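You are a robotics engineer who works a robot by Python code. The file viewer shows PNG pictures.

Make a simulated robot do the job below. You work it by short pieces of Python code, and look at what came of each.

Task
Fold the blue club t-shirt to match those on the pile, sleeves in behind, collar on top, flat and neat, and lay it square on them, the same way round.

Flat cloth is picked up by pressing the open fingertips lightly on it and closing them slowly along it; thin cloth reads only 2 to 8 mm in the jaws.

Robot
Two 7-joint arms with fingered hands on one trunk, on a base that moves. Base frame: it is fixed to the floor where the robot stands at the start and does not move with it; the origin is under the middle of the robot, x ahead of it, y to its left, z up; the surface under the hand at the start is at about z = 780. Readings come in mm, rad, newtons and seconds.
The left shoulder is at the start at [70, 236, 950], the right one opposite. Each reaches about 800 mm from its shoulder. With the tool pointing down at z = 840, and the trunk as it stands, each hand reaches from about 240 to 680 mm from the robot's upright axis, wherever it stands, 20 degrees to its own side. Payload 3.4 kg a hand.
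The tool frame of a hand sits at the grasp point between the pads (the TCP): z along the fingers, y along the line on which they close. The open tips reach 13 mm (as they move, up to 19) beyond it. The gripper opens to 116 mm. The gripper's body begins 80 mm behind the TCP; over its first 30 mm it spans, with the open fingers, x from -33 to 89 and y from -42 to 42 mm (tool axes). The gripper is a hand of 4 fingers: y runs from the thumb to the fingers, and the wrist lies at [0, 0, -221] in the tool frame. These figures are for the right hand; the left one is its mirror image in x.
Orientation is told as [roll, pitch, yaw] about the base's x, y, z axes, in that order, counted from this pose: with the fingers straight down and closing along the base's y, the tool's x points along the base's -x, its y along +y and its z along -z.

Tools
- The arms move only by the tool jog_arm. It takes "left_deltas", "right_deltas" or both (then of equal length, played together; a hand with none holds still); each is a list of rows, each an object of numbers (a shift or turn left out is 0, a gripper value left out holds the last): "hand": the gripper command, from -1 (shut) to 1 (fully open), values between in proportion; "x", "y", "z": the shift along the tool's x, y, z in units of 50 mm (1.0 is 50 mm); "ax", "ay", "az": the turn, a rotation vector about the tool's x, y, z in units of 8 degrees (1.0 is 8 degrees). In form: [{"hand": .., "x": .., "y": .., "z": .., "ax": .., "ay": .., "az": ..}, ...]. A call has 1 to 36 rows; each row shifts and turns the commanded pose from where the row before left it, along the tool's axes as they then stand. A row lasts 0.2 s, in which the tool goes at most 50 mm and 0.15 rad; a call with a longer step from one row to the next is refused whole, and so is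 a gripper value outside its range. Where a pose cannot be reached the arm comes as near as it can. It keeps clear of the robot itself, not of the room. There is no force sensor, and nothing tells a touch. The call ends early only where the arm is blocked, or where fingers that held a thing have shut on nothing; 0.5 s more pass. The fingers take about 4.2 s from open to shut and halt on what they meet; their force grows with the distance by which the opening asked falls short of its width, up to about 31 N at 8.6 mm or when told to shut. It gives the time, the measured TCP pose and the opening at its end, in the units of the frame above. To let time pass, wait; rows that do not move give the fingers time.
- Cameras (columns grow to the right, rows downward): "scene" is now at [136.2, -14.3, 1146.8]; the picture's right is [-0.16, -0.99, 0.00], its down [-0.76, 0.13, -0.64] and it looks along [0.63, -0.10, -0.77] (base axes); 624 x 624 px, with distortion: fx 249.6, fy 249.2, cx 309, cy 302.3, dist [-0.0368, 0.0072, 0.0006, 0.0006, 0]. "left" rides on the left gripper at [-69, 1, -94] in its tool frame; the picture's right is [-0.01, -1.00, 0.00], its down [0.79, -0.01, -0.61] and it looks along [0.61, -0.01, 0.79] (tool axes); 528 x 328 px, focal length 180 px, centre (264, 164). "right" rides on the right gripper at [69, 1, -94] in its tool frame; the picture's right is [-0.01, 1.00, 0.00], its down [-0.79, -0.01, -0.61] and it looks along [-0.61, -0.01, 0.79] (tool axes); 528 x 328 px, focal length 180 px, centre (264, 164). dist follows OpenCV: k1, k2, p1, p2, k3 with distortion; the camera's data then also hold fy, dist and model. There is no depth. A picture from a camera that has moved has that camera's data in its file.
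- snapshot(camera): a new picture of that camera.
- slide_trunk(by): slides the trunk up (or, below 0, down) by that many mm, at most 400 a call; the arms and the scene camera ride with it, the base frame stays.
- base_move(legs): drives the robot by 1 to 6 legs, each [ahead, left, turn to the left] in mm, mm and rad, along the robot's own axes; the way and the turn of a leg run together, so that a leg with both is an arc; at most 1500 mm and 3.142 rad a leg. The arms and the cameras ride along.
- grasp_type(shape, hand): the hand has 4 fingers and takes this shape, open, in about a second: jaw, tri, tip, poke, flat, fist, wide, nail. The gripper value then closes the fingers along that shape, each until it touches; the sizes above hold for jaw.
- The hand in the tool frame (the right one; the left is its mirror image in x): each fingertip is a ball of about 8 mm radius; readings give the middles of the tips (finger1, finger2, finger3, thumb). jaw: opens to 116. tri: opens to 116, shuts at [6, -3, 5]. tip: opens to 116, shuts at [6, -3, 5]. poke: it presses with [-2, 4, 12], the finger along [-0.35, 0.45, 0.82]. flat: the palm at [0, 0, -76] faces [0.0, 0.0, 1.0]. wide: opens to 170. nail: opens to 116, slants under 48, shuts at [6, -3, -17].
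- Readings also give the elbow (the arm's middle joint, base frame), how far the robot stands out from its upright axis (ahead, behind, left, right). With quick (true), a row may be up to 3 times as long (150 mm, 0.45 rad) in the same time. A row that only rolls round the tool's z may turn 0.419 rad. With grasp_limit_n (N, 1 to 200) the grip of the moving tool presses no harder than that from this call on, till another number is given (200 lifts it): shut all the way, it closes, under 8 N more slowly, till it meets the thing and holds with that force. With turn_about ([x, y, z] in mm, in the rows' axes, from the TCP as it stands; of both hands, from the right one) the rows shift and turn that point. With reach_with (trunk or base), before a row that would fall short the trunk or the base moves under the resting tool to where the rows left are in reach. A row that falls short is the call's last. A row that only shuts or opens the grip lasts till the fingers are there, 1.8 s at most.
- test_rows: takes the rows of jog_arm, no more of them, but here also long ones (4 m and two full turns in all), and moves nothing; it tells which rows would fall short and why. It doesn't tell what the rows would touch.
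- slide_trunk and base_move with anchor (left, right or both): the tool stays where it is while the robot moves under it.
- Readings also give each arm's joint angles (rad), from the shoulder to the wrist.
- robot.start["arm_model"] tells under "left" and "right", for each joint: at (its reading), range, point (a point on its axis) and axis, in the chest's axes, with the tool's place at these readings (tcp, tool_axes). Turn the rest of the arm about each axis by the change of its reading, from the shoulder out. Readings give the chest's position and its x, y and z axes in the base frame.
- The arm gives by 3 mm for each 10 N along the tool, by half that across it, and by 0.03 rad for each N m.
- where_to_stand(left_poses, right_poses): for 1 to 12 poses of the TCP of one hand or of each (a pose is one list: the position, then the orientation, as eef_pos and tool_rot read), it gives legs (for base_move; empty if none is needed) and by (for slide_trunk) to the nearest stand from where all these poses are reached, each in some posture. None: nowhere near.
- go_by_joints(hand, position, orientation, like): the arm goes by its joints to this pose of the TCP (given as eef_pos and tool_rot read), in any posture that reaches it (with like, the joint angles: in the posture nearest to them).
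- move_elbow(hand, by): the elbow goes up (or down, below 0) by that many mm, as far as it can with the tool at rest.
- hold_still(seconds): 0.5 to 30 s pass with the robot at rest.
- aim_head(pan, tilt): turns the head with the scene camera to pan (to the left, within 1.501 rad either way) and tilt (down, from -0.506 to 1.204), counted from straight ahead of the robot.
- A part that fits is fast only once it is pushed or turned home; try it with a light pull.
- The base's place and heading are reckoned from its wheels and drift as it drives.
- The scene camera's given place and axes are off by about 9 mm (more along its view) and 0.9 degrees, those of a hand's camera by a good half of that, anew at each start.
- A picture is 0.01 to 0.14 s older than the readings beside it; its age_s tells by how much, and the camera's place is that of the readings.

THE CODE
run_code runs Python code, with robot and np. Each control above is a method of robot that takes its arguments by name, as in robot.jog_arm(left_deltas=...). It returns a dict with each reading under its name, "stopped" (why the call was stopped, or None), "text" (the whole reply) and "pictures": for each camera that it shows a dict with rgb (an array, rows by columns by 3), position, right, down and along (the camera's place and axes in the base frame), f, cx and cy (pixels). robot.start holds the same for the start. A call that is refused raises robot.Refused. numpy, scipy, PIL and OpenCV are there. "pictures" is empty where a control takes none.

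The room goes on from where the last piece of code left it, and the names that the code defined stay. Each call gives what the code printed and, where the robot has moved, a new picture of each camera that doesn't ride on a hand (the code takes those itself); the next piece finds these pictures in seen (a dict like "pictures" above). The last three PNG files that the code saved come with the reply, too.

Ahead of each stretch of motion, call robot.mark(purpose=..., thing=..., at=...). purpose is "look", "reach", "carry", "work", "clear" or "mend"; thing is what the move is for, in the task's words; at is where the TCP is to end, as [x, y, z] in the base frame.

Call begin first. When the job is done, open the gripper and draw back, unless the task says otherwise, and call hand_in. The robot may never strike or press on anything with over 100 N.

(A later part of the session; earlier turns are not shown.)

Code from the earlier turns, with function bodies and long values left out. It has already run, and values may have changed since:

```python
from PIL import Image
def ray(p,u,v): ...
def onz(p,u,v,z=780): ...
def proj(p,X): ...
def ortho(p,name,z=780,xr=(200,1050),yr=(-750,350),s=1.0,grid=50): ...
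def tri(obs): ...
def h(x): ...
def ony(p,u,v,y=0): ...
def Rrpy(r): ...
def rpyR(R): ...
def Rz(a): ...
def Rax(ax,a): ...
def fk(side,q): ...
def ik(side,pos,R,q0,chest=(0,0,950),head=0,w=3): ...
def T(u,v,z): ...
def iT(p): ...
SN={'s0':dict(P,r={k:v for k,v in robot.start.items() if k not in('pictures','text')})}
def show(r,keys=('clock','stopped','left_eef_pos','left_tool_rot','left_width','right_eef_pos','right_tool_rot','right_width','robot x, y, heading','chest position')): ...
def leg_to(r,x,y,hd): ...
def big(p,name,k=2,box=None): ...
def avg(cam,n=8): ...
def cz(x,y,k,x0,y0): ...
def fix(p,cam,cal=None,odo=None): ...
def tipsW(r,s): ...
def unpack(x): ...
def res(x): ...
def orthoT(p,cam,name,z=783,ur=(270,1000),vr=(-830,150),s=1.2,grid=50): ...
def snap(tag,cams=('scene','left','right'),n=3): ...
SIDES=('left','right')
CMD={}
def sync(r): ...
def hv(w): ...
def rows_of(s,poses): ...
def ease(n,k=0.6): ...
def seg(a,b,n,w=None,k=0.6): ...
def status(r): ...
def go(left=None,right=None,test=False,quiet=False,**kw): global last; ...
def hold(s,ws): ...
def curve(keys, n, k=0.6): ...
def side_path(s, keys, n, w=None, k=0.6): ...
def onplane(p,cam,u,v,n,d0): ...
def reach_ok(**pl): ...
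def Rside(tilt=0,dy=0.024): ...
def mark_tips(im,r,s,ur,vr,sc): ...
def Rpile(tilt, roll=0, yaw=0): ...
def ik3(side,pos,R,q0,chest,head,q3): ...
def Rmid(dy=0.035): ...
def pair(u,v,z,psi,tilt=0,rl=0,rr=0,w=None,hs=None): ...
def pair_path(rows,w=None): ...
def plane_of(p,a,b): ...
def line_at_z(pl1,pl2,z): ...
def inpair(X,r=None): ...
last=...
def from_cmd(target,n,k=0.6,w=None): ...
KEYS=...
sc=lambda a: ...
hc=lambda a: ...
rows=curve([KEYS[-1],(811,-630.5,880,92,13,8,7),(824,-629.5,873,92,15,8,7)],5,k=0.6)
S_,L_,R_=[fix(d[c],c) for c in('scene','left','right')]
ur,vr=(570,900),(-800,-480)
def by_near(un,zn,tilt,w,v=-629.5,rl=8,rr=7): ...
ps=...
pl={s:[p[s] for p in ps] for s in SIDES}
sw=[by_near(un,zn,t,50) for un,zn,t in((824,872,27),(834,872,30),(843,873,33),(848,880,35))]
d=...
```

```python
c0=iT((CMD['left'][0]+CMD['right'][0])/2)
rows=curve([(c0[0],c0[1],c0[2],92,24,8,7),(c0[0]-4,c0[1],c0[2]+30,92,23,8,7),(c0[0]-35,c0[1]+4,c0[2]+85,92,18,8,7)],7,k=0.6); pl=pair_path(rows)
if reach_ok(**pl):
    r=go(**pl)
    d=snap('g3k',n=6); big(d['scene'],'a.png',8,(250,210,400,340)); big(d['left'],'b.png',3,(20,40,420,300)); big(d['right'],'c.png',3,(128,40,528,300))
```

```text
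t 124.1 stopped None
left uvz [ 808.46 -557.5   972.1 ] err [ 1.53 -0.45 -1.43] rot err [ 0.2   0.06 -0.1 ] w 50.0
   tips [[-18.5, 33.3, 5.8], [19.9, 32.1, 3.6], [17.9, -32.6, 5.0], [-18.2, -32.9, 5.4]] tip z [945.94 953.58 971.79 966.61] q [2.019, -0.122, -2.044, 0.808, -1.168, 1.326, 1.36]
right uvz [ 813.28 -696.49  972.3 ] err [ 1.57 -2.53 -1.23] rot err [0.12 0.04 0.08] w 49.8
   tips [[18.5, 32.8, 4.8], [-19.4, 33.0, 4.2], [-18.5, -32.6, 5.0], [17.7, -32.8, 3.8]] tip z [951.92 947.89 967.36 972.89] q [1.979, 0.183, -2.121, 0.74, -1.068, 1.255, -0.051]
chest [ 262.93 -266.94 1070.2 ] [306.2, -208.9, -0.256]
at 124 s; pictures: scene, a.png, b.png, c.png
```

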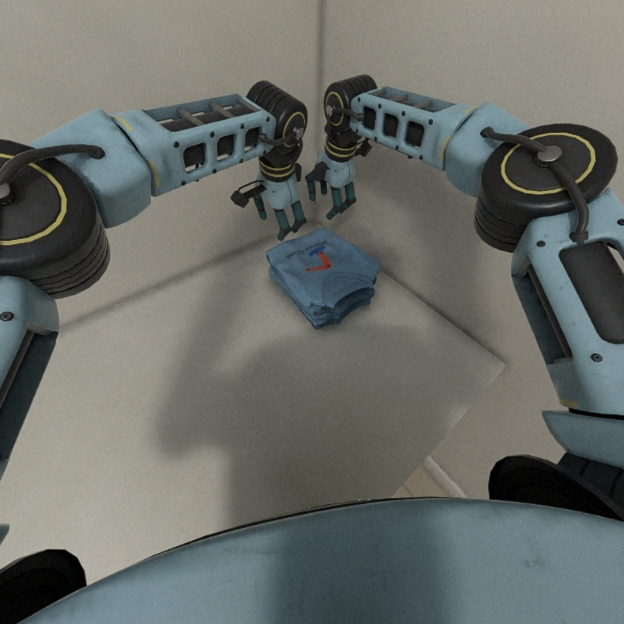

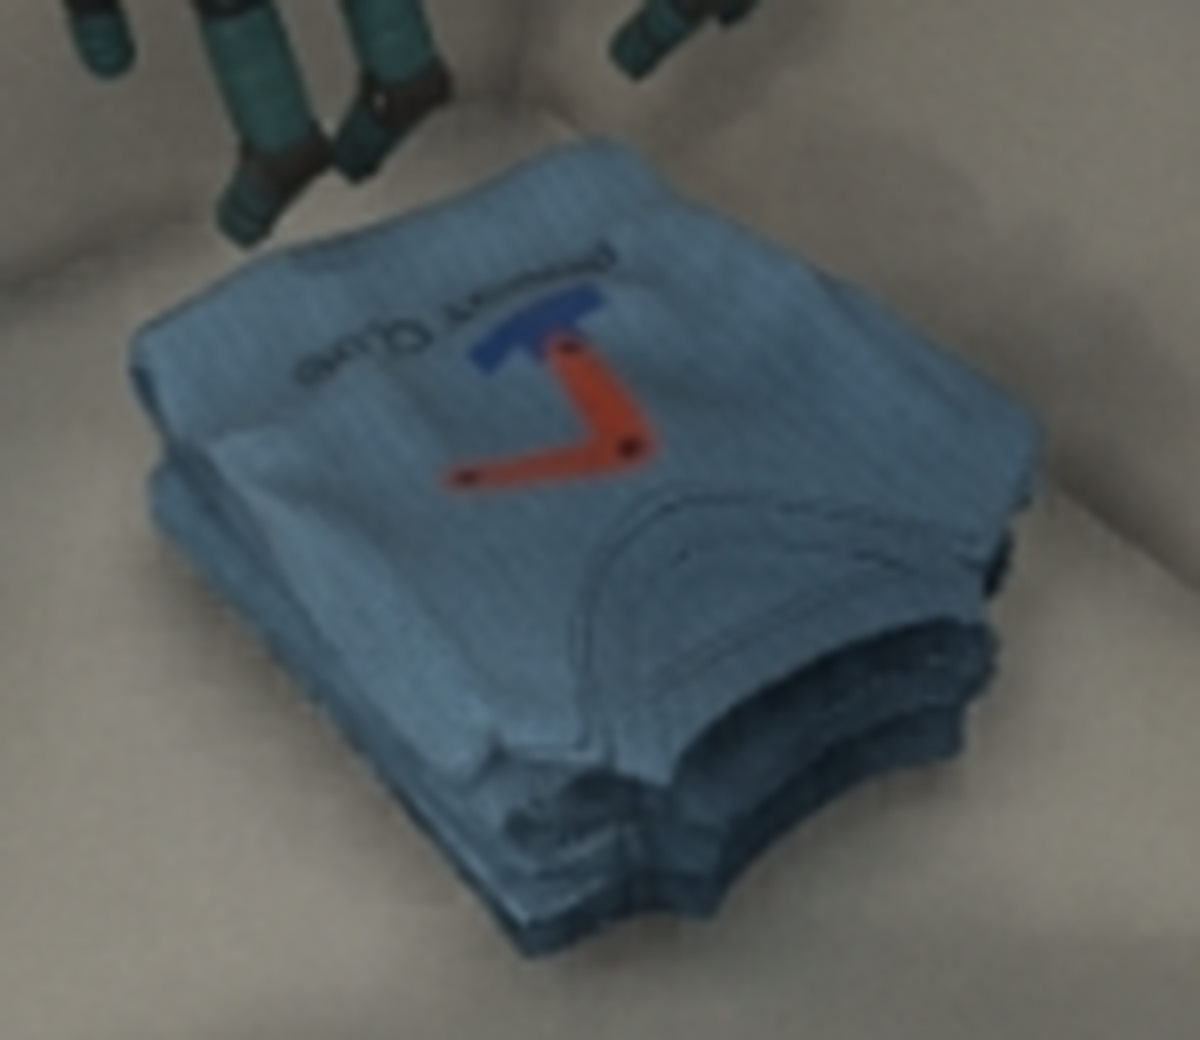

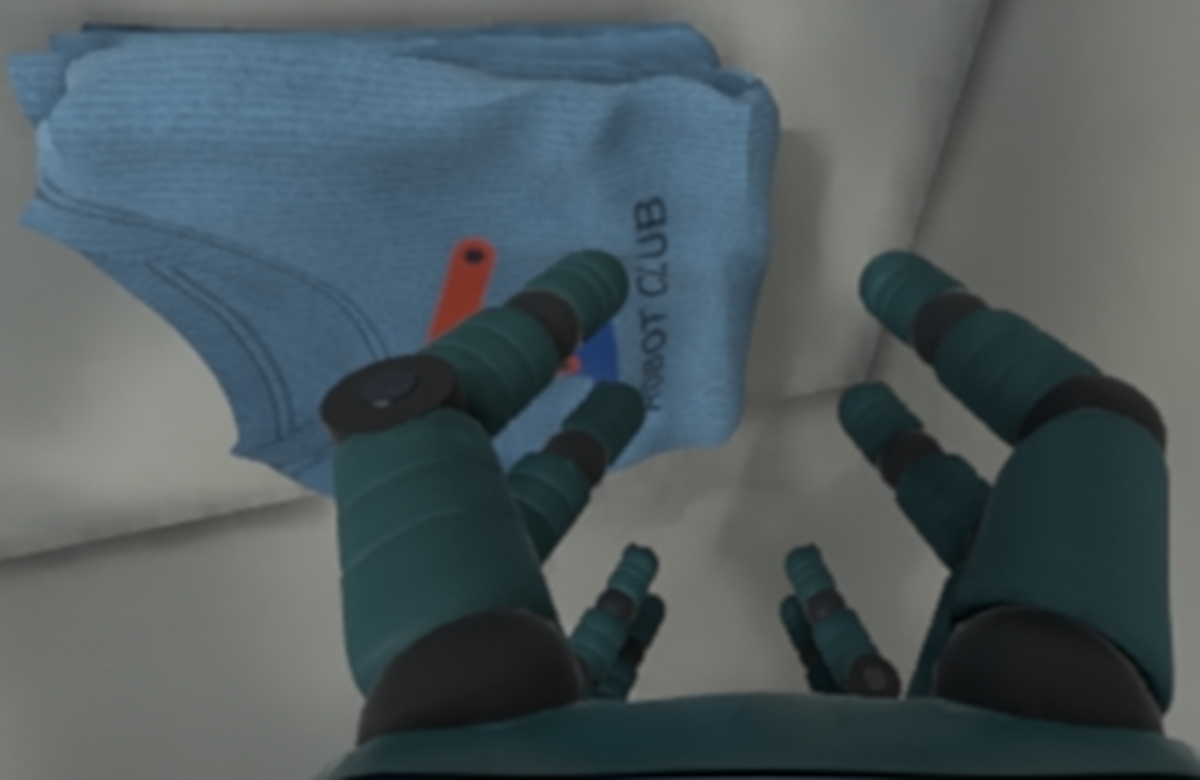

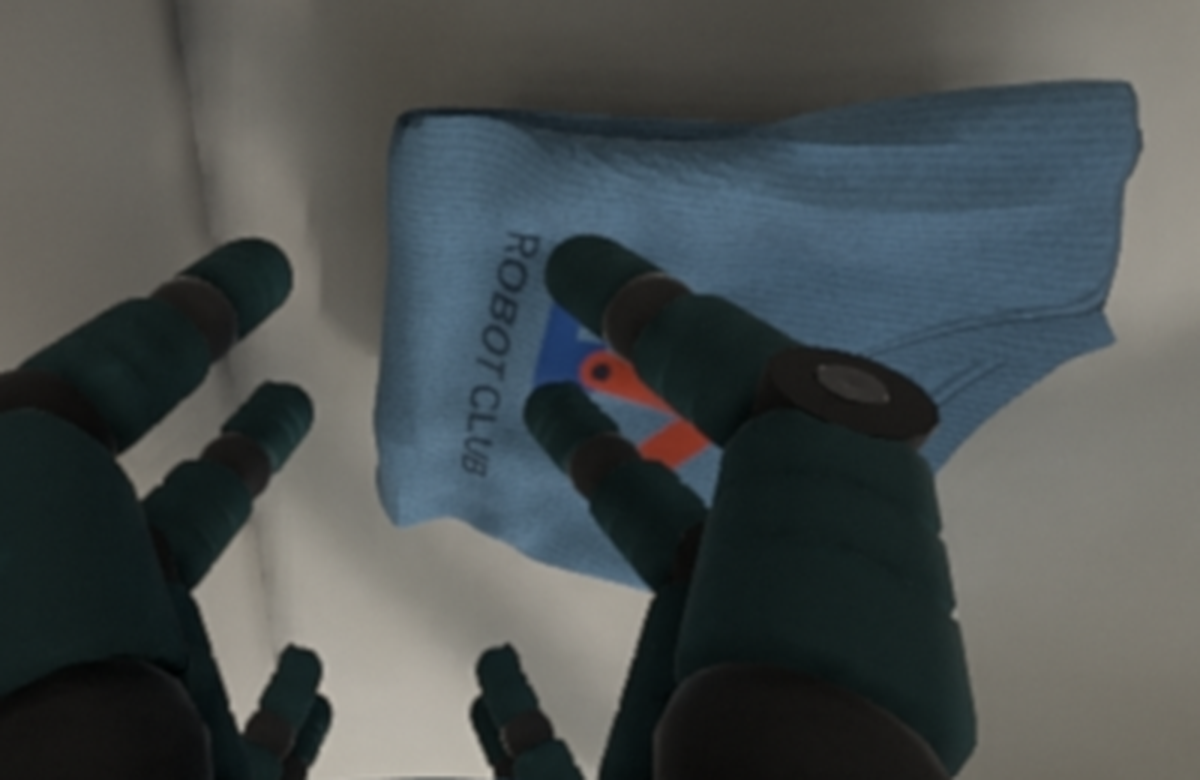

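```python
S_,L_,R_=[fix(d[c],c) for c in('scene','left','right')]
s8=lambda *a:(S_,*cz(*a,8,250,210)); l3=lambda *a:(L_,*cz(*a,3,20,40)); r3=lambda *a:(R_,*cz(*a,3,128,40))
for nm,o in(('R collar tip',[s8(982,618),l3(231,453),r3(1116,341)]),('L collar tip',[s8(668,785),l3(20,221)]),
 ('logo tip',[s8(465,477),l3(474,256)]),('logo base',[s8(570,346),r3(600,372)]),('R',[s8(605,257),r3(524,240)]),('B',[s8(303,372),l3(650,205),r3(473,472)]),
 ('FL',[s8(133,345),l3(752,97),r3(395,524)]),('FR',[s8(615,143),l3(728,440),r3(402,122)]),('L notch',[s8(497,738),l3(45,122)]),('L sh',[s8(470,780),l3(72,62)]),('R sh',[s8(1043,430),r3(1140,150)]),('R neck',[s8(980,565),r3(1103,308)])):
    X,e=tri(o); print(nm,iT(X),e)
# plane sweep height map
from scipy.ndimage import gaussian_filter, uniform_filter
ur,vr=(600,890),(-770,-510)
zs=np.arange(835,890,1.5); cost=[]
def hp(im):
    g=im.astype(float).mean(2); g=np.log(g+5); return gaussian_filter(g,1.0)-gaussian_filter(g,7)
def valid(im):
    im=im.astype(float); return ((im[...,2]-im[...,0]>22)&(im[...,2]>im[...,1]+8))|(im[...,0]>im[...,2]+30)
for z in zs:
    I=[orthoT(d[c],c,None,z=z,ur=ur,vr=vr,s=1,grid=0) for c in('scene','left','right')]
    H=[hp(i) for i in I]; M=[valid(i) for i in I]; num=0;den=1e-6
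    for a,b in((0,1),(0,2),(1,2)):
        m=(M[a]&M[b]).astype(float); G=lambda x:gaussian_filter(x*m,7)
        num=num+G(H[a]*H[b]); den=den+np.sqrt(G(H[a]**2)*G(H[b]**2))
    cost.append(num/den)
cost=np.array(cost); Zm=zs[cost.argmax(0)]; C=cost.max(0)
print('    v',np.arange(-530,-760,-20))
for u in range(870,610,-20): print(u,' '.join(('%4d'%Zm[890-u,-510-v] if C[890-u,-510-v]>0.6 else '   .') for v in range(-530,-760,-20)))
Image.fromarray(np.hstack([orthoT(SN[t]['scene'],'scene',None,z=z,ur=(570,900),vr=(-800,-480),s=1.9,grid=20) for t,z in(('g3k',862),('g3f',835))])).save('a.png')
```

```text
R collar tip [ 615.84 -687.59  848.9 ] [[0.1, -0.3], [-0.6, -0.3], [-0.4, -0.3]]
L collar tip [ 619.32 -571.18  849.6 ] [[0.1, -0.1], [-0.1, -0.4]]
logo tip [ 742.2  -590.65  860.5 ] [[0.3, -0.3], [-0.2, -1.0]]
logo base [ 766.35 -647.45  867.6 ] [[-0.1, -0.0], [0.2, -0.1]]
R [ 805.66 -692.3   859.1 ] [[-0.2, -0.1], [0.4, -0.3]]
B [ 809.65 -574.87  862.4 ] [[0.3, -0.2], [0.2, -0.8], [0.1, 0.1]]
FL [ 844.34 -533.31  870.5 ] [[0.2, -0.5], [0.3, -1.4], [0.6, -0.3]]
FR [ 852.21 -730.56  866.4 ] [[-0.7, -0.8], [0.3, -0.5], [3.1, -1.3]]
L notch [ 651.42 -537.46  862.3 ] [[0.5, -0.4], [-0.7, -1.9]]
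L sh [ 655.08 -529.94  844.4 ] [[-0.0, 0.0], [0.0, 0.0]]
R sh [ 652.98 -743.74  865.7 ] [[-0.6, 0.1], [2.8, -1.2]]
R neck [ 628.42 -698.08  853.7 ] [[0.2, -0.0], [-0.6, 0.2]]
    v [-530 -550 -570 -590 -610 -630 -650 -670 -690 -710 -730 -750]
870  866  872  868  886  881  869  866  865  863  863    .  856
850  871  871  871    .  887  889  884  886  868    .    .    .
830  866    .    .  863    .  857  859  859  869    .    .    .
810    .  862  862  863    .  859  860  859    .    .    .    .
790    .  868  863  836    .  863  865    .    .  878  877    .
770    .  865    .    .    .    .    .  865  847  875    .    .
750  869    .  875    .  886    .  884  865  857  850    .    .
730    .  851    .  862  881    .    .  866  875    .  878  839
710  856  866    .  866  862    .    .    .    .  875  875  854
690  838  866    .  859  859  887    .  862    .  869    .    .
670    .  862  860  859    .    .  850    .    .    .    .    .
650    .  862  860    .  884    .    .    .    .    .    .    .
630  847  886    .  862  859    .  886    .  883    .    .    .
at 124 s; pictures: a.png
```

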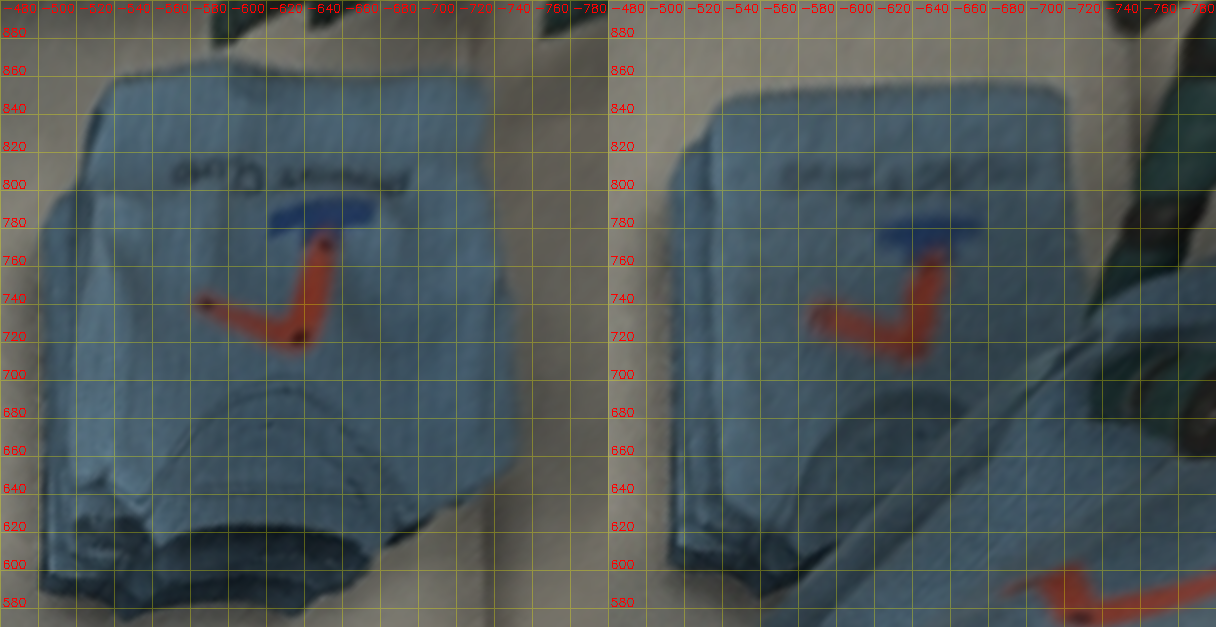

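```python
c0=iT((CMD['left'][0]+CMD['right'][0])/2)
rows=np.vstack([curve([(c0[0],c0[1],c0[2],92,18,8,7),(838,-629,940,92,30,4,3),(849,-630,905,92,40,0,0)],8,k=0.3),
                curve([(849,-630,905,92,40,0,0),(849,-630,861,92,40,0,0)],6,k=0.6)])
pl=pair_path(rows,w=6)
q=np.array(last['right_joint angles'])
for q3 in(-2.2,-1.9):
    q,e=ik3('right',*pl['right'][-1][:2],q,np.array(last['chest position']),last['robot x, y, heading'][2],q3)
    print(iT(Rz(last['robot x, y, heading'][2])@fk('right',q)[2][3]+last['chest position']),q,round(e,1))
if reach_ok(**pl):
    robot.mark(purpose='work',thing='folded blue club t-shirt: pat the folds flat',at=pl['right'][-1][0].round().tolist())
    r=go(**pl); print(iT(r['right_elbow']))
    d=snap('p1'); big(d['scene'],'a.png',8,(250,210,400,340)); big(d['left'],'b.png',2.2); big(d['right'],'c.png',2.2)
```

```text
[ 416.76 -695.31 1116.63] [ 1.81  0.39 -2.2   1.05 -1.12  0.54  0.04] 0.0
[ 409.38 -707.58 1086.02] [ 1.66  0.45 -1.9   1.05 -1.42  0.67  0.11] 0.0
t 127.5 stopped None
left uvz [ 846.22 -562.46  863.3 ] err [-0.39 -0.92  2.3 ] rot err [-0.14 -0.14 -0.1 ] w 5.0
   tips [[-18.7, 8.3, 3.5], [18.4, 6.6, 3.0], [19.2, -10.9, 5.0], [-19.3, -11.4, 5.0]] tip z [847.22 848.81 858.56 858.76] q [1.726, -0.246, -2.086, 0.771, -1.784, 1.262, 1.613]
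right uvz [ 850.28 -700.69  863.4 ] err [-1.11 -2.23  2.4 ] rot err [ 0.05 -0.22  0.02] w 5.8
   tips [[19.4, 7.2, 2.2], [-19.0, 6.9, 2.5], [-19.2, -11.1, 3.8], [17.8, -11.3, 5.4]] tip z [849.07 849.04 859.67 858.57] q [1.784, 0.403, -2.133, 1.047, -1.185, 0.572, 0.056]
chest [ 260.   -266.24 1070.7 ] [306.2, -208.9, -0.256]
[ 412.32 -697.25 1111.  ]
at 128 s; pictures: scene, a.png, b.png, c.png
```

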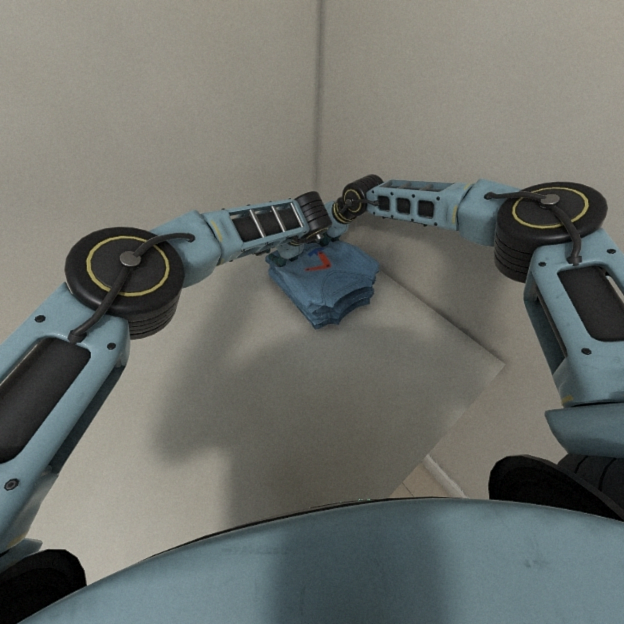

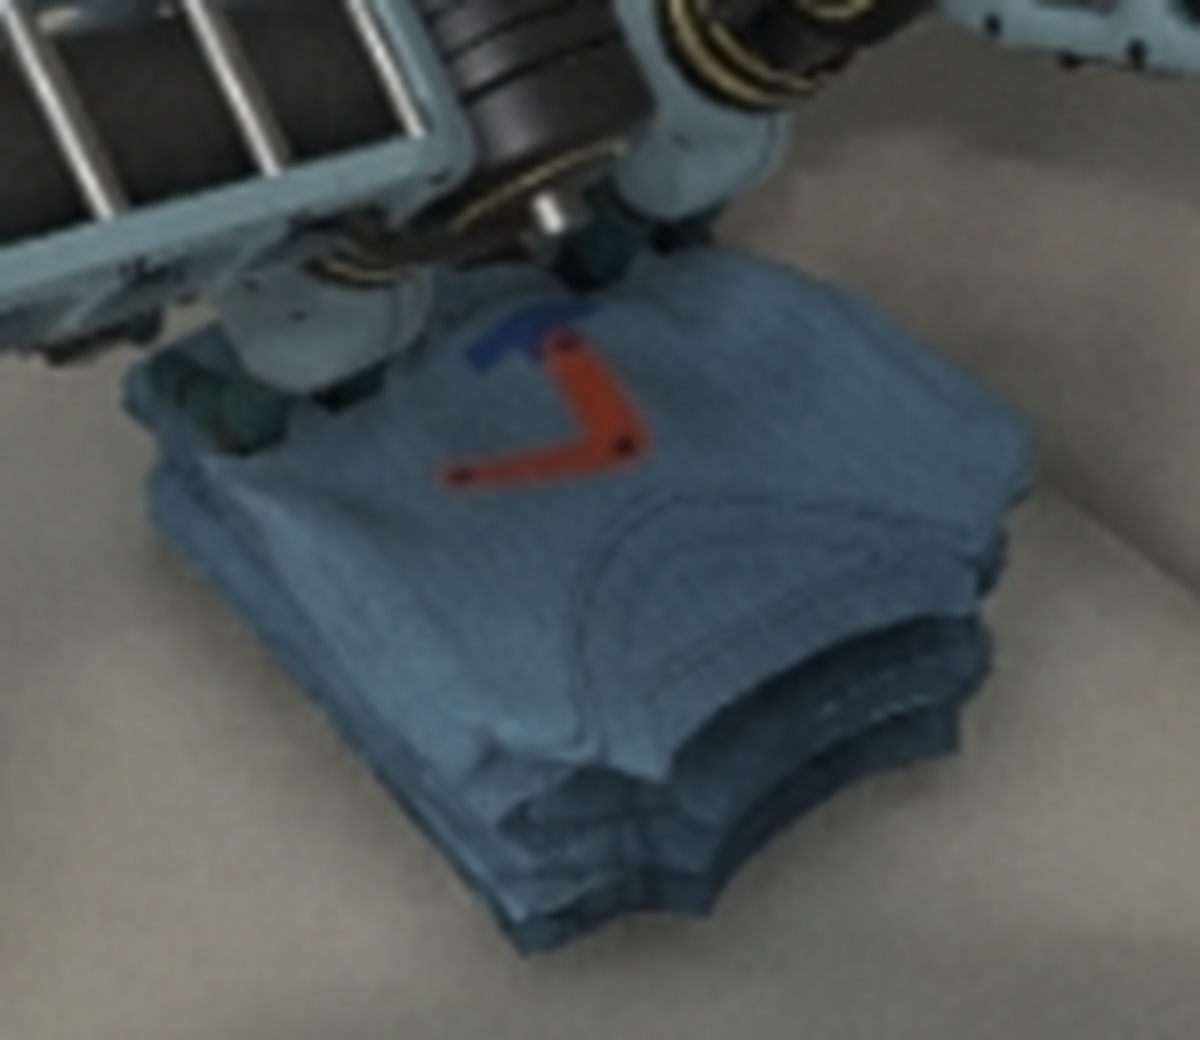

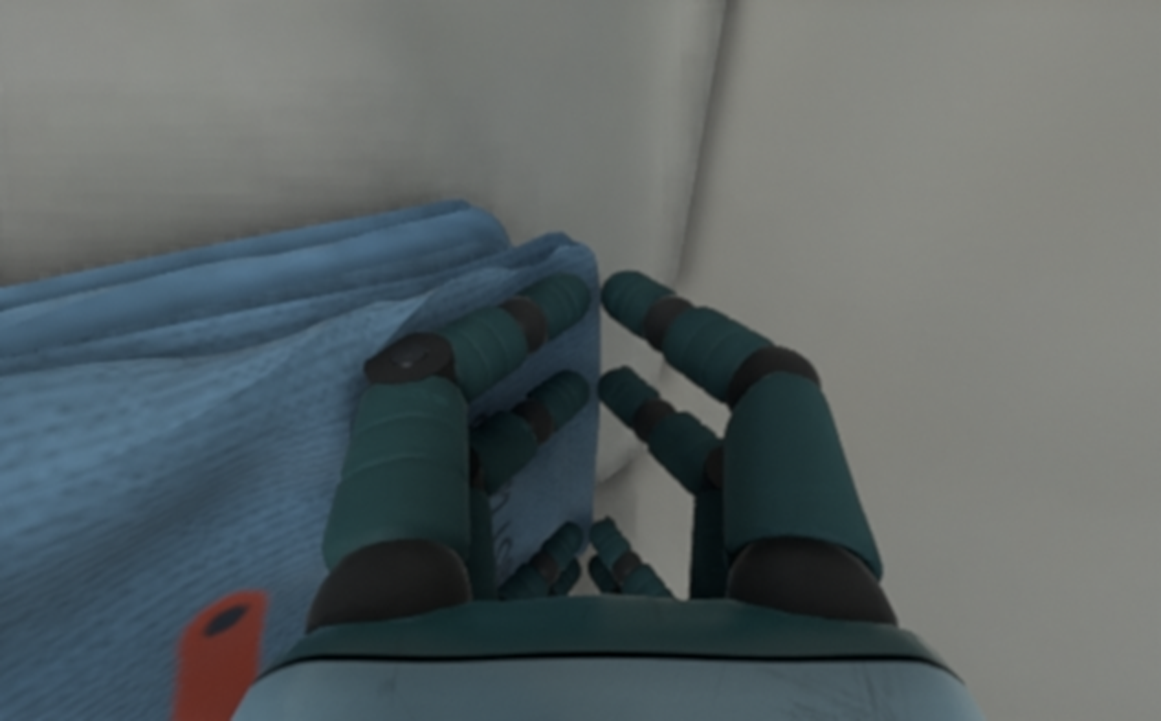

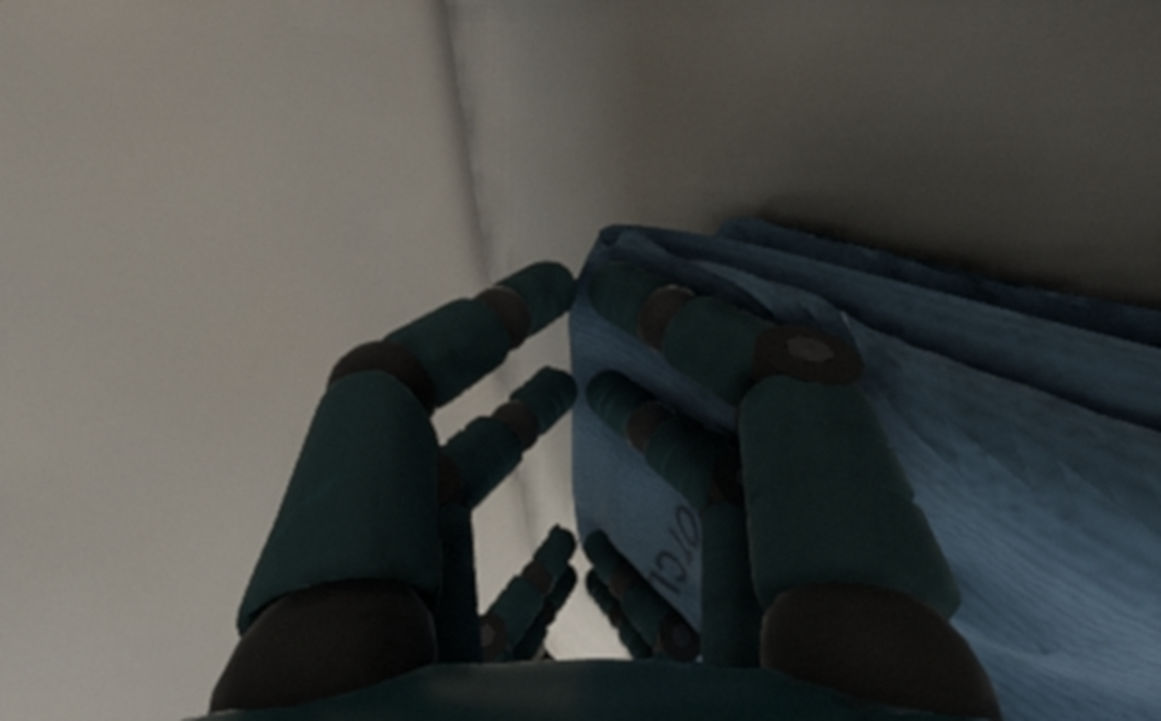

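```python
rows=curve([(849,-630,861,92,40,0,0),(847,-630,895,92,38,0,0),(805,-631,945,92,22,0,0),(745,-633,960,92,5,0,0)],12,k=0.5)
pl=pair_path(rows,w=70)
for s in SIDES: pl[s]=[(p,R,6 if i<3 else 70) for i,(p,R,w) in enumerate(pl[s])]
q=np.array(last['right_joint angles'])
for q3 in(-2.2,-1.9):
    q,e=ik3('right',*pl['right'][-1][:2],q,np.array(last['chest position']),last['robot x, y, heading'][2],q3)
    print(iT(Rz(last['robot x, y, heading'][2])@fk('right',q)[2][3]+last['chest position']),q,round(e,1))
if reach_ok(**pl):
    r=go(**pl); print(iT(r['right_elbow']))
    d=snap('p2',n=6); big(d['scene'],'a.png',8,(250,210,400,340)); big(d['left'],'b.png',3,(64,20,464,280)); big(d['right'],'c.png',3,(64,20,464,280))
```

```text
[ 426.96 -656.54 1168.84] [ 2.    0.24 -2.2   0.76 -0.9   1.47 -0.11] 0.0
[ 426.91 -668.17 1148.45] [ 1.89  0.29 -1.9   0.76 -1.18  1.55 -0.06] 0.0
t 130.9 stopped None
left uvz [ 744.31 -566.5   958.8 ] err [ 1.7  -1.95 -1.2 ] rot err [ 0.02 -0.1  -0.1 ] w 69.5
   tips [[-19.2, 43.3, 5.2], [18.7, 42.8, 4.2], [19.2, -42.4, 4.6], [-18.5, -42.7, 5.0]] tip z [941.77 942.81 949.99 949.62] q [1.836, -0.309, -1.7, 0.468, -1.356, 1.674, 1.26]
right uvz [ 747.55 -704.25  958.8 ] err [ 0.16 -2.79 -1.2 ] rot err [-0.12 -0.01 -0.1 ] w 70.0
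   tips [[19.4, 43.1, 4.0], [-19.0, 43.3, 4.8], [-18.4, -43.3, 4.9], [18.3, -43.0, 5.6]] tip z [943.11 942.22 949.64 948.99] q [1.979, 0.279, -2.089, 0.799, -1.016, 1.489, -0.073]
chest [ 262.75 -267.31 1070.4 ] [306.2, -208.9, -0.256]
[ 422.76 -665.7  1165.  ]
at 131 s; pictures: scene, a.png, b.png, c.png
```

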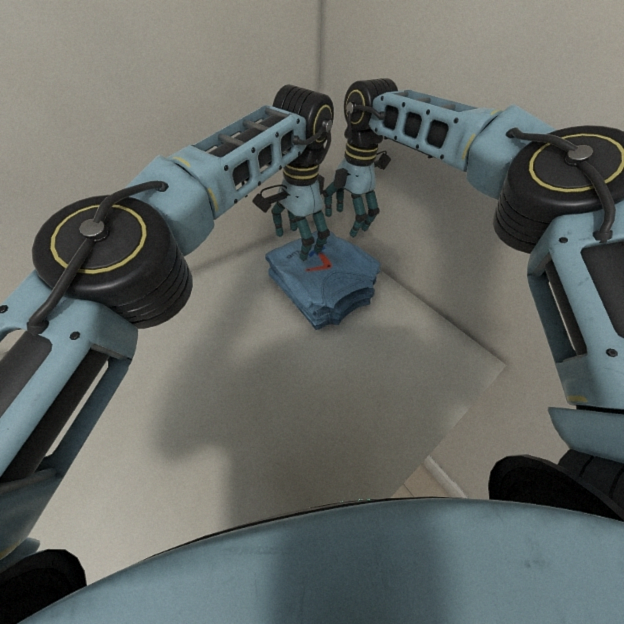

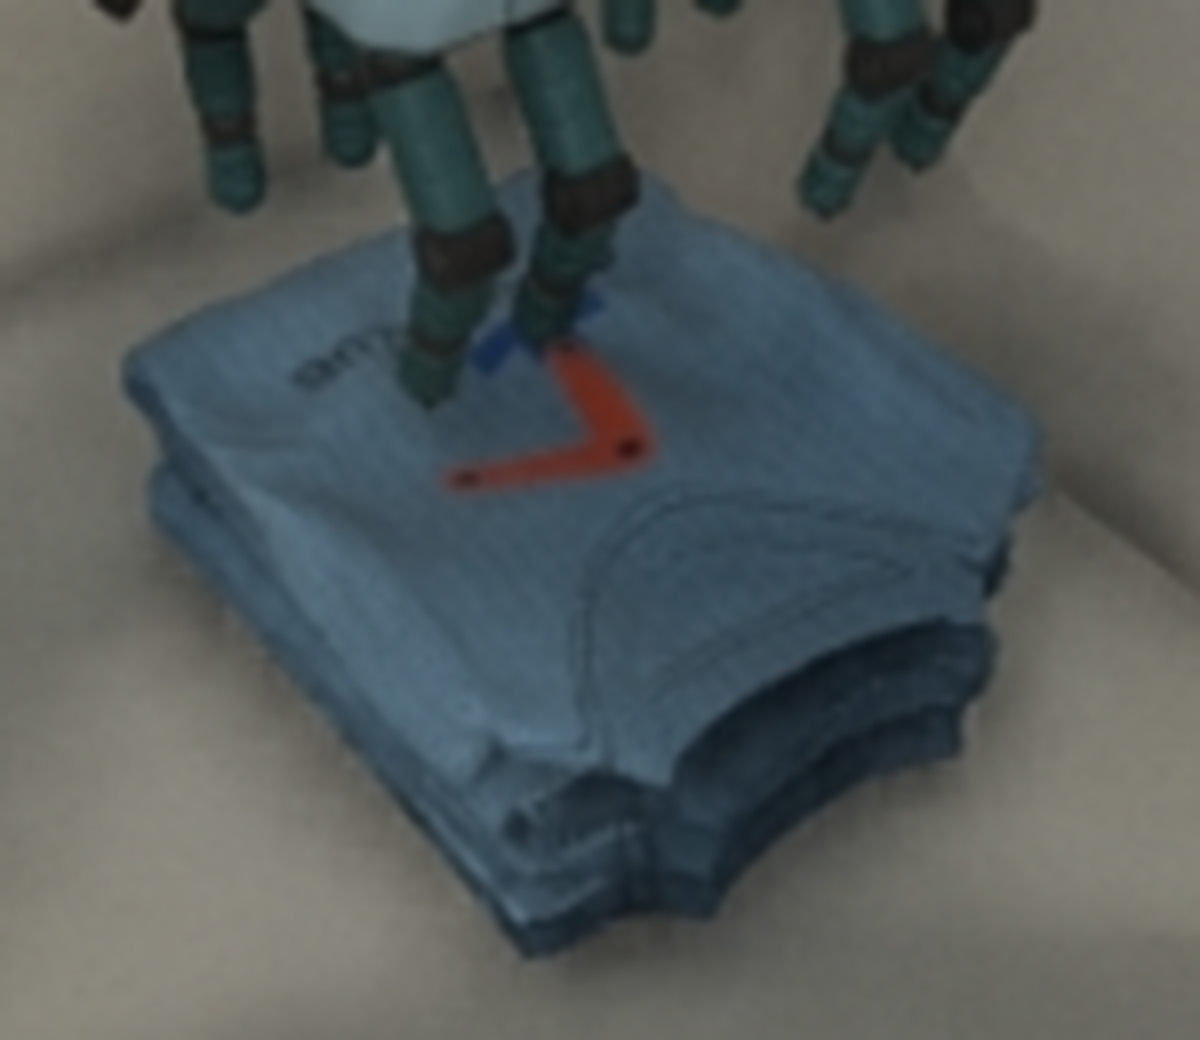

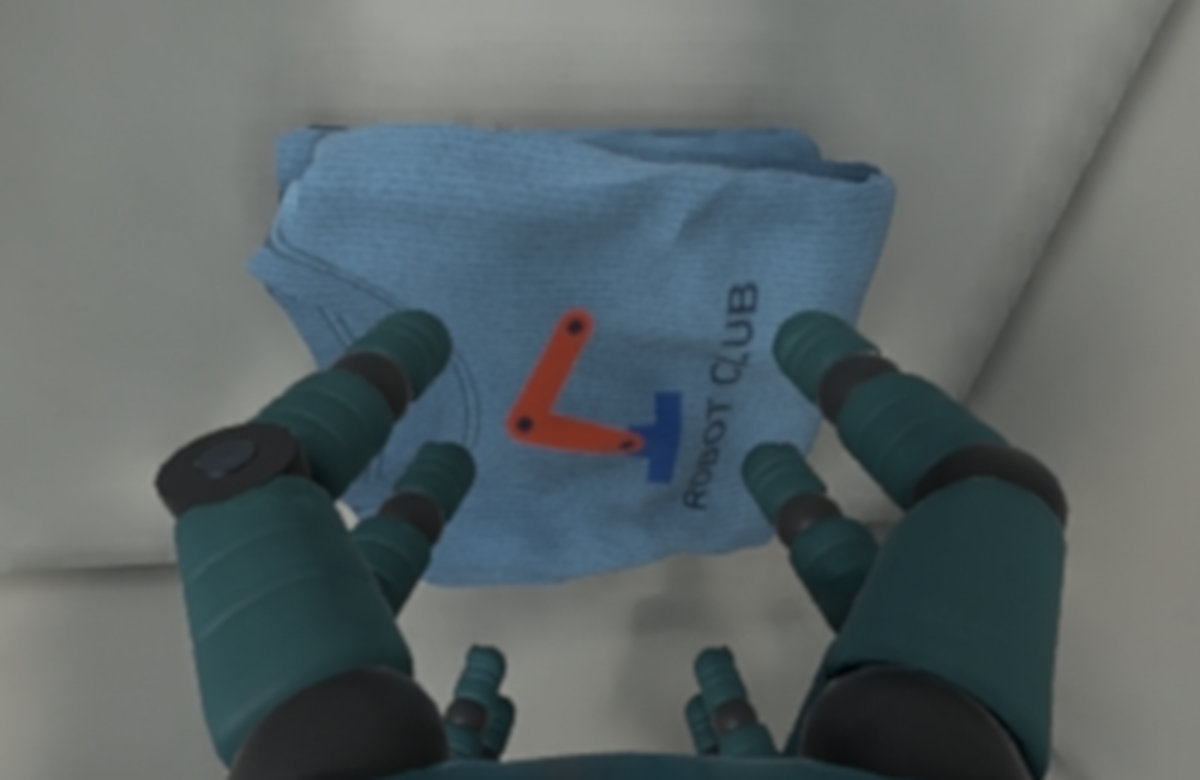

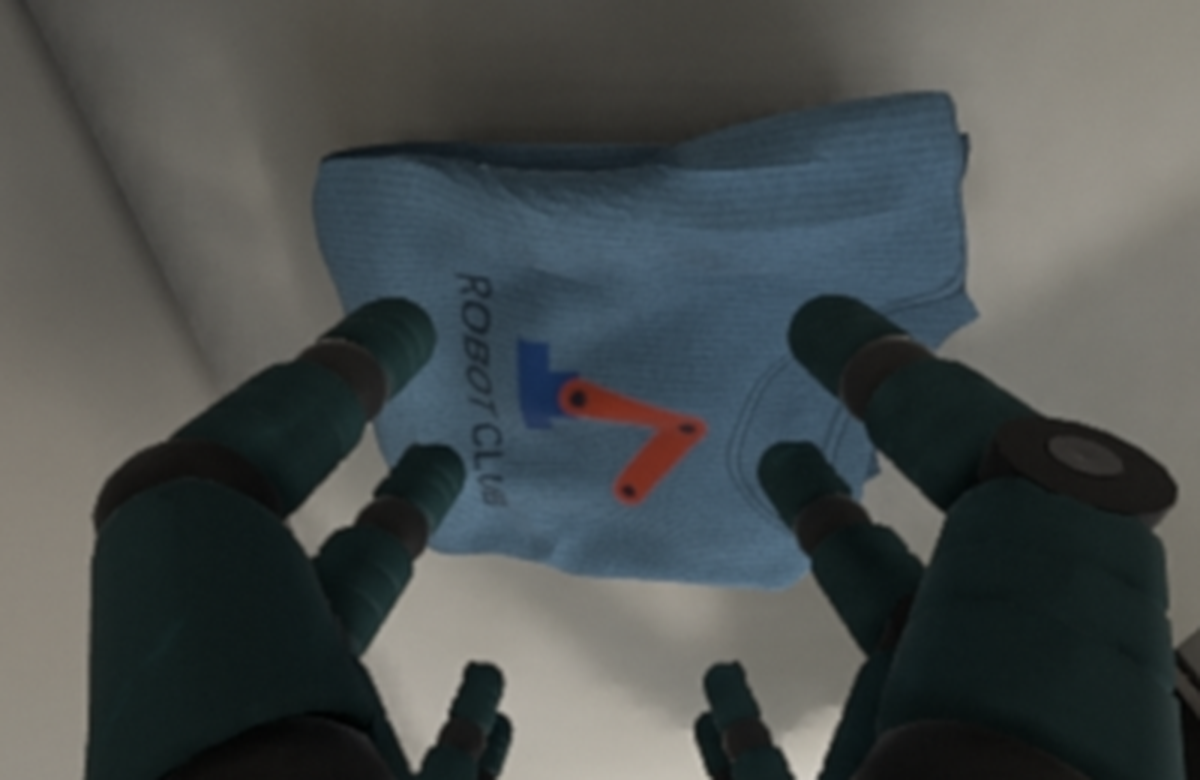

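```python
HS=71
rows=np.vstack([curve([(745,-633,960,92,5,0,0),(724,-632.5,925,92,1,0,0),(718,-632,890,92,0,0,0),(718,-632,860.5,92,0,0,0)],9,k=0.6)])
pl=pair_path(rows,w=70)
if reach_ok(**pl):
    robot.mark(purpose='work',thing='folded blue club t-shirt: pat the side folds flat',at=pl['right'][-1][0].round().tolist())
    r=go(**pl); print(iT(r['right_elbow']))
    d=snap('p3'); big(d['scene'],'a.png',8,(250,210,400,340)); big(d['left'],'b.png',2.2); big(d['right'],'c.png',2.2)
```

```text
t 133.2 stopped None
left uvz [ 716.37 -561.88  862.1 ] err [ 0.85 -0.84  1.6 ] rot err [ 0.04 -0.17 -0.1 ] w 69.5
   tips [[-18.8, 43.4, 3.5], [18.7, 42.8, 4.2], [19.1, -42.3, 5.2], [-19.0, -43.5, 3.1]] tip z [850.47 849.77 849.03 851.13] q [1.677, -0.173, -1.735, 0.768, -1.372, 1.518, 1.417]
right uvz [ 720.68 -705.47  862.5 ] err [ 0.2  -2.51  2.  ] rot err [-0.25 -0.18  0.02] w 69.8
   tips [[19.4, 43.1, 4.0], [-19.0, 43.3, 4.8], [-19.4, -42.8, 3.9], [18.3, -43.0, 5.6]] tip z [850.51 849.52 850.59 849.08] q [1.887, 0.34, -2.187, 0.97, -1.033, 1.347, -0.016]
chest [ 261.22 -266.29 1070.2 ] [306.2, -208.9, -0.256]
[ 419.2  -683.34 1137.  ]
at 134 s; pictures: scene, a.png, b.png, c.png
```

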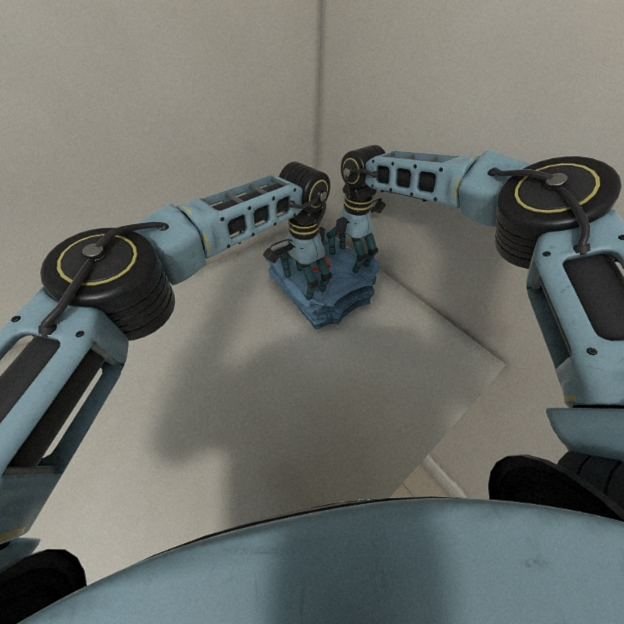

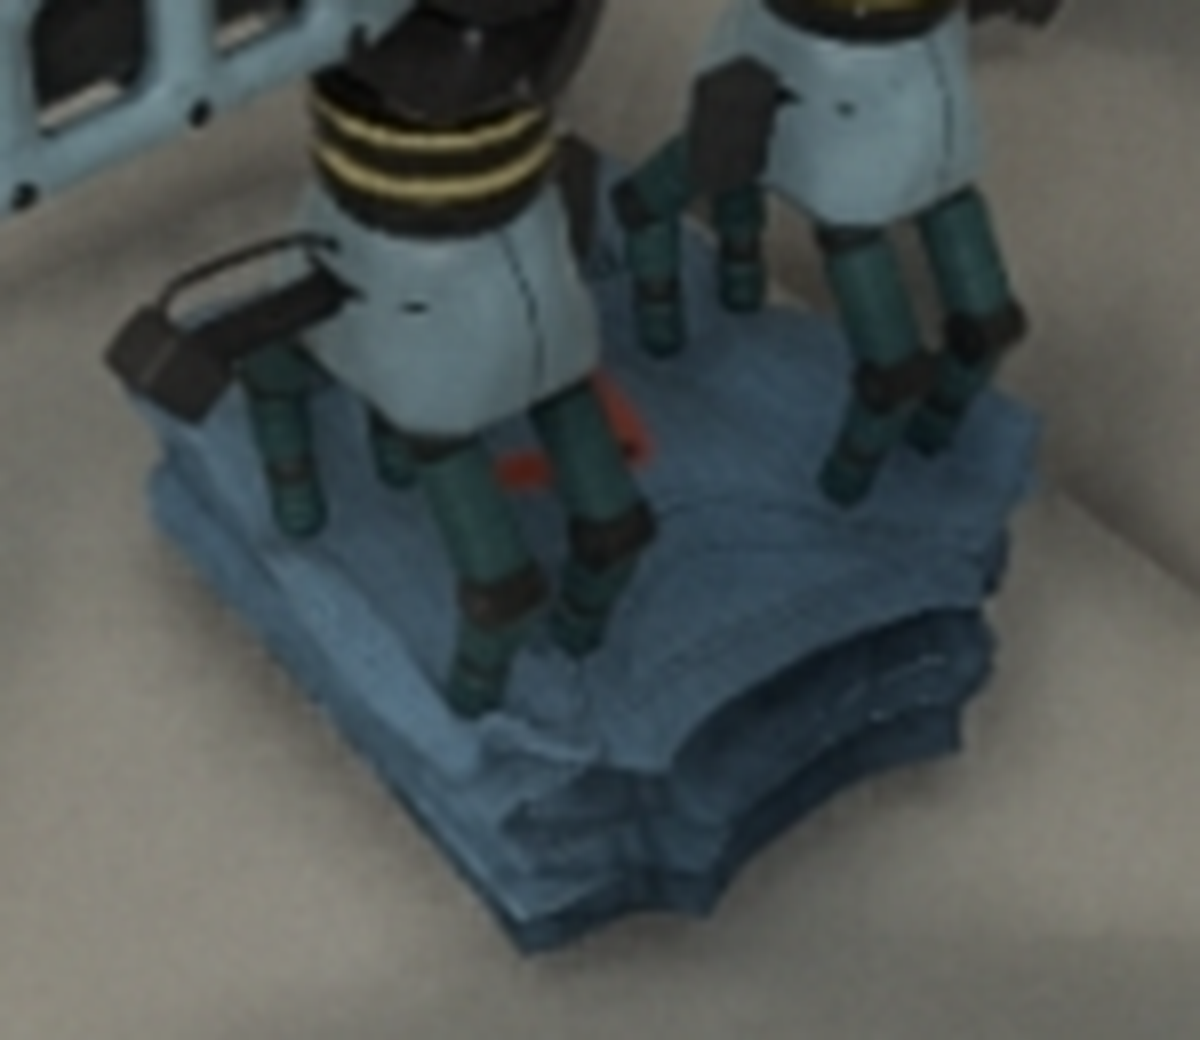

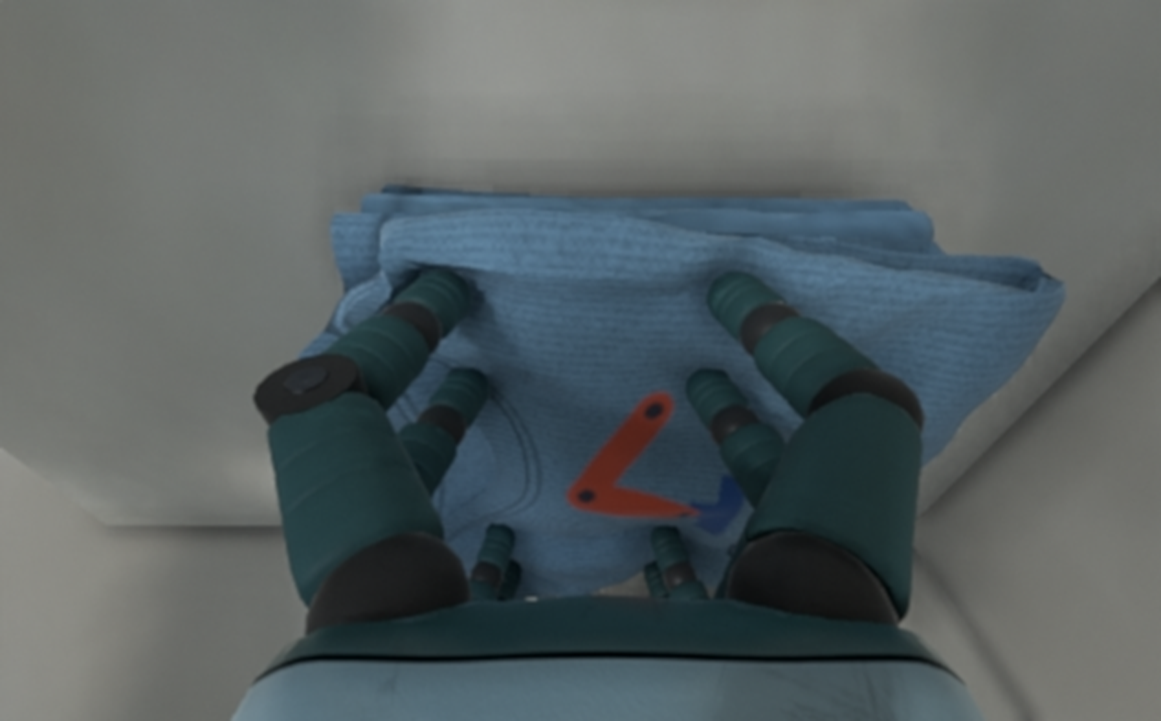

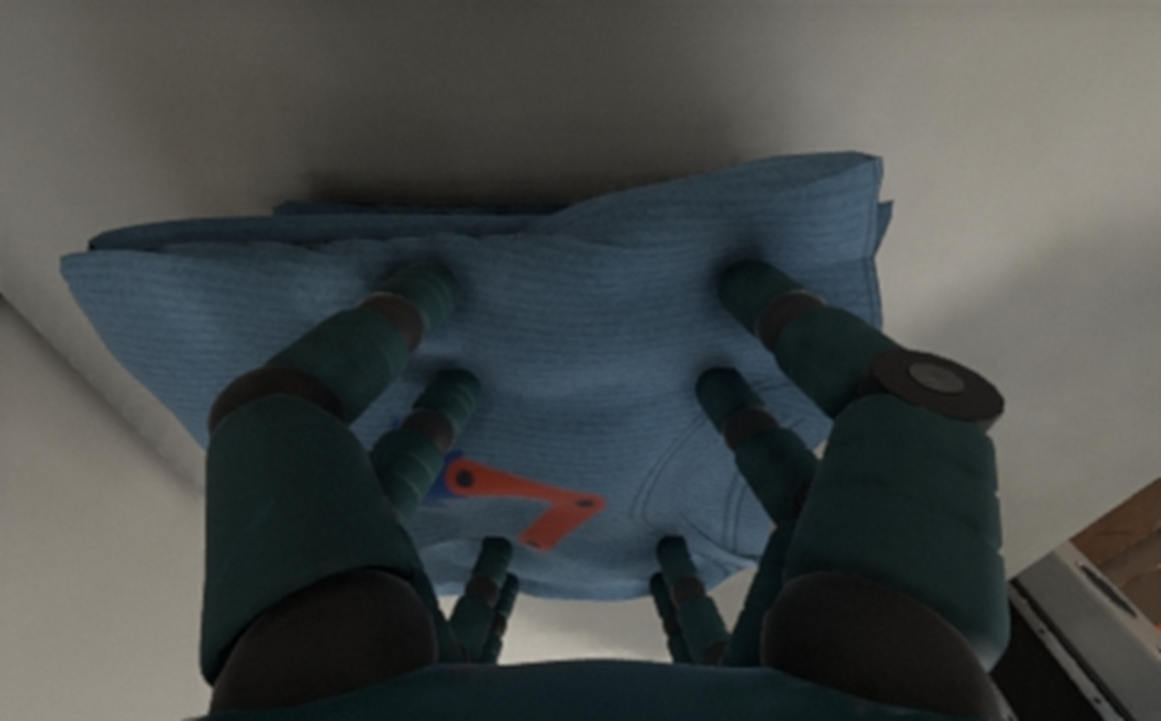

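```python
rows=curve([(718,-632,860.5,92,0,0,0),(718,-632,905,92,0,0,0),(722,-624,985,92,0,0,0)],8,k=0.6)
pl=pair_path(rows)
for s in SIDES: pl[s]=[(p,R,70 if i<3 else 116) for i,(p,R,w) in enumerate(pl[s])]
if reach_ok(**pl):
    robot.mark(purpose='clear',thing='folded blue club t-shirt on the pile',at=pl['right'][-1][0].round().tolist())
    r=go(**pl); print(iT(r['right_elbow']))
    d=snap('p4',n=6); big(d['scene'],'a.png',8,(250,210,400,340)); big(d['left'],'b.png',4,(124,20,424,240)); big(d['right'],'c.png',4,(124,20,424,240))
```

```text
t 136.0 stopped None
left uvz [ 721.27 -554.81  983.8 ] err [ 1.75 -1.77 -1.2 ] rot err [ 0.11  0.03 -0.1 ] w 115.5
   tips [[-18.6, 65.4, 3.7], [19.3, 65.6, 5.2], [18.9, -66.0, 5.7], [-18.4, -66.6, 4.0]] tip z [972.14 970.56 970.06 971.84] q [1.878, -0.227, -1.634, 0.595, -1.295, 1.744, 1.326]
right uvz [ 725.1  -697.18  983.9 ] err [ 0.63 -2.22 -1.1 ] rot err [-0.16  0.2   0.02] w 115.5
   tips [[19.0, 66.0, 4.1], [-18.8, 66.1, 5.9], [-19.2, -65.6, 4.9], [17.9, -66.1, 5.1]] tip z [972.1  970.23 970.7  970.57] q [2.03, 0.262, -2.101, 0.789, -0.988, 1.621, -0.07]
chest [ 262.77 -267.21 1070.  ] [306.2, -208.9, -0.256]
[ 421.01 -659.22 1177.  ]
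at 136 s; pictures: scene, a.png, b.png, c.png
```

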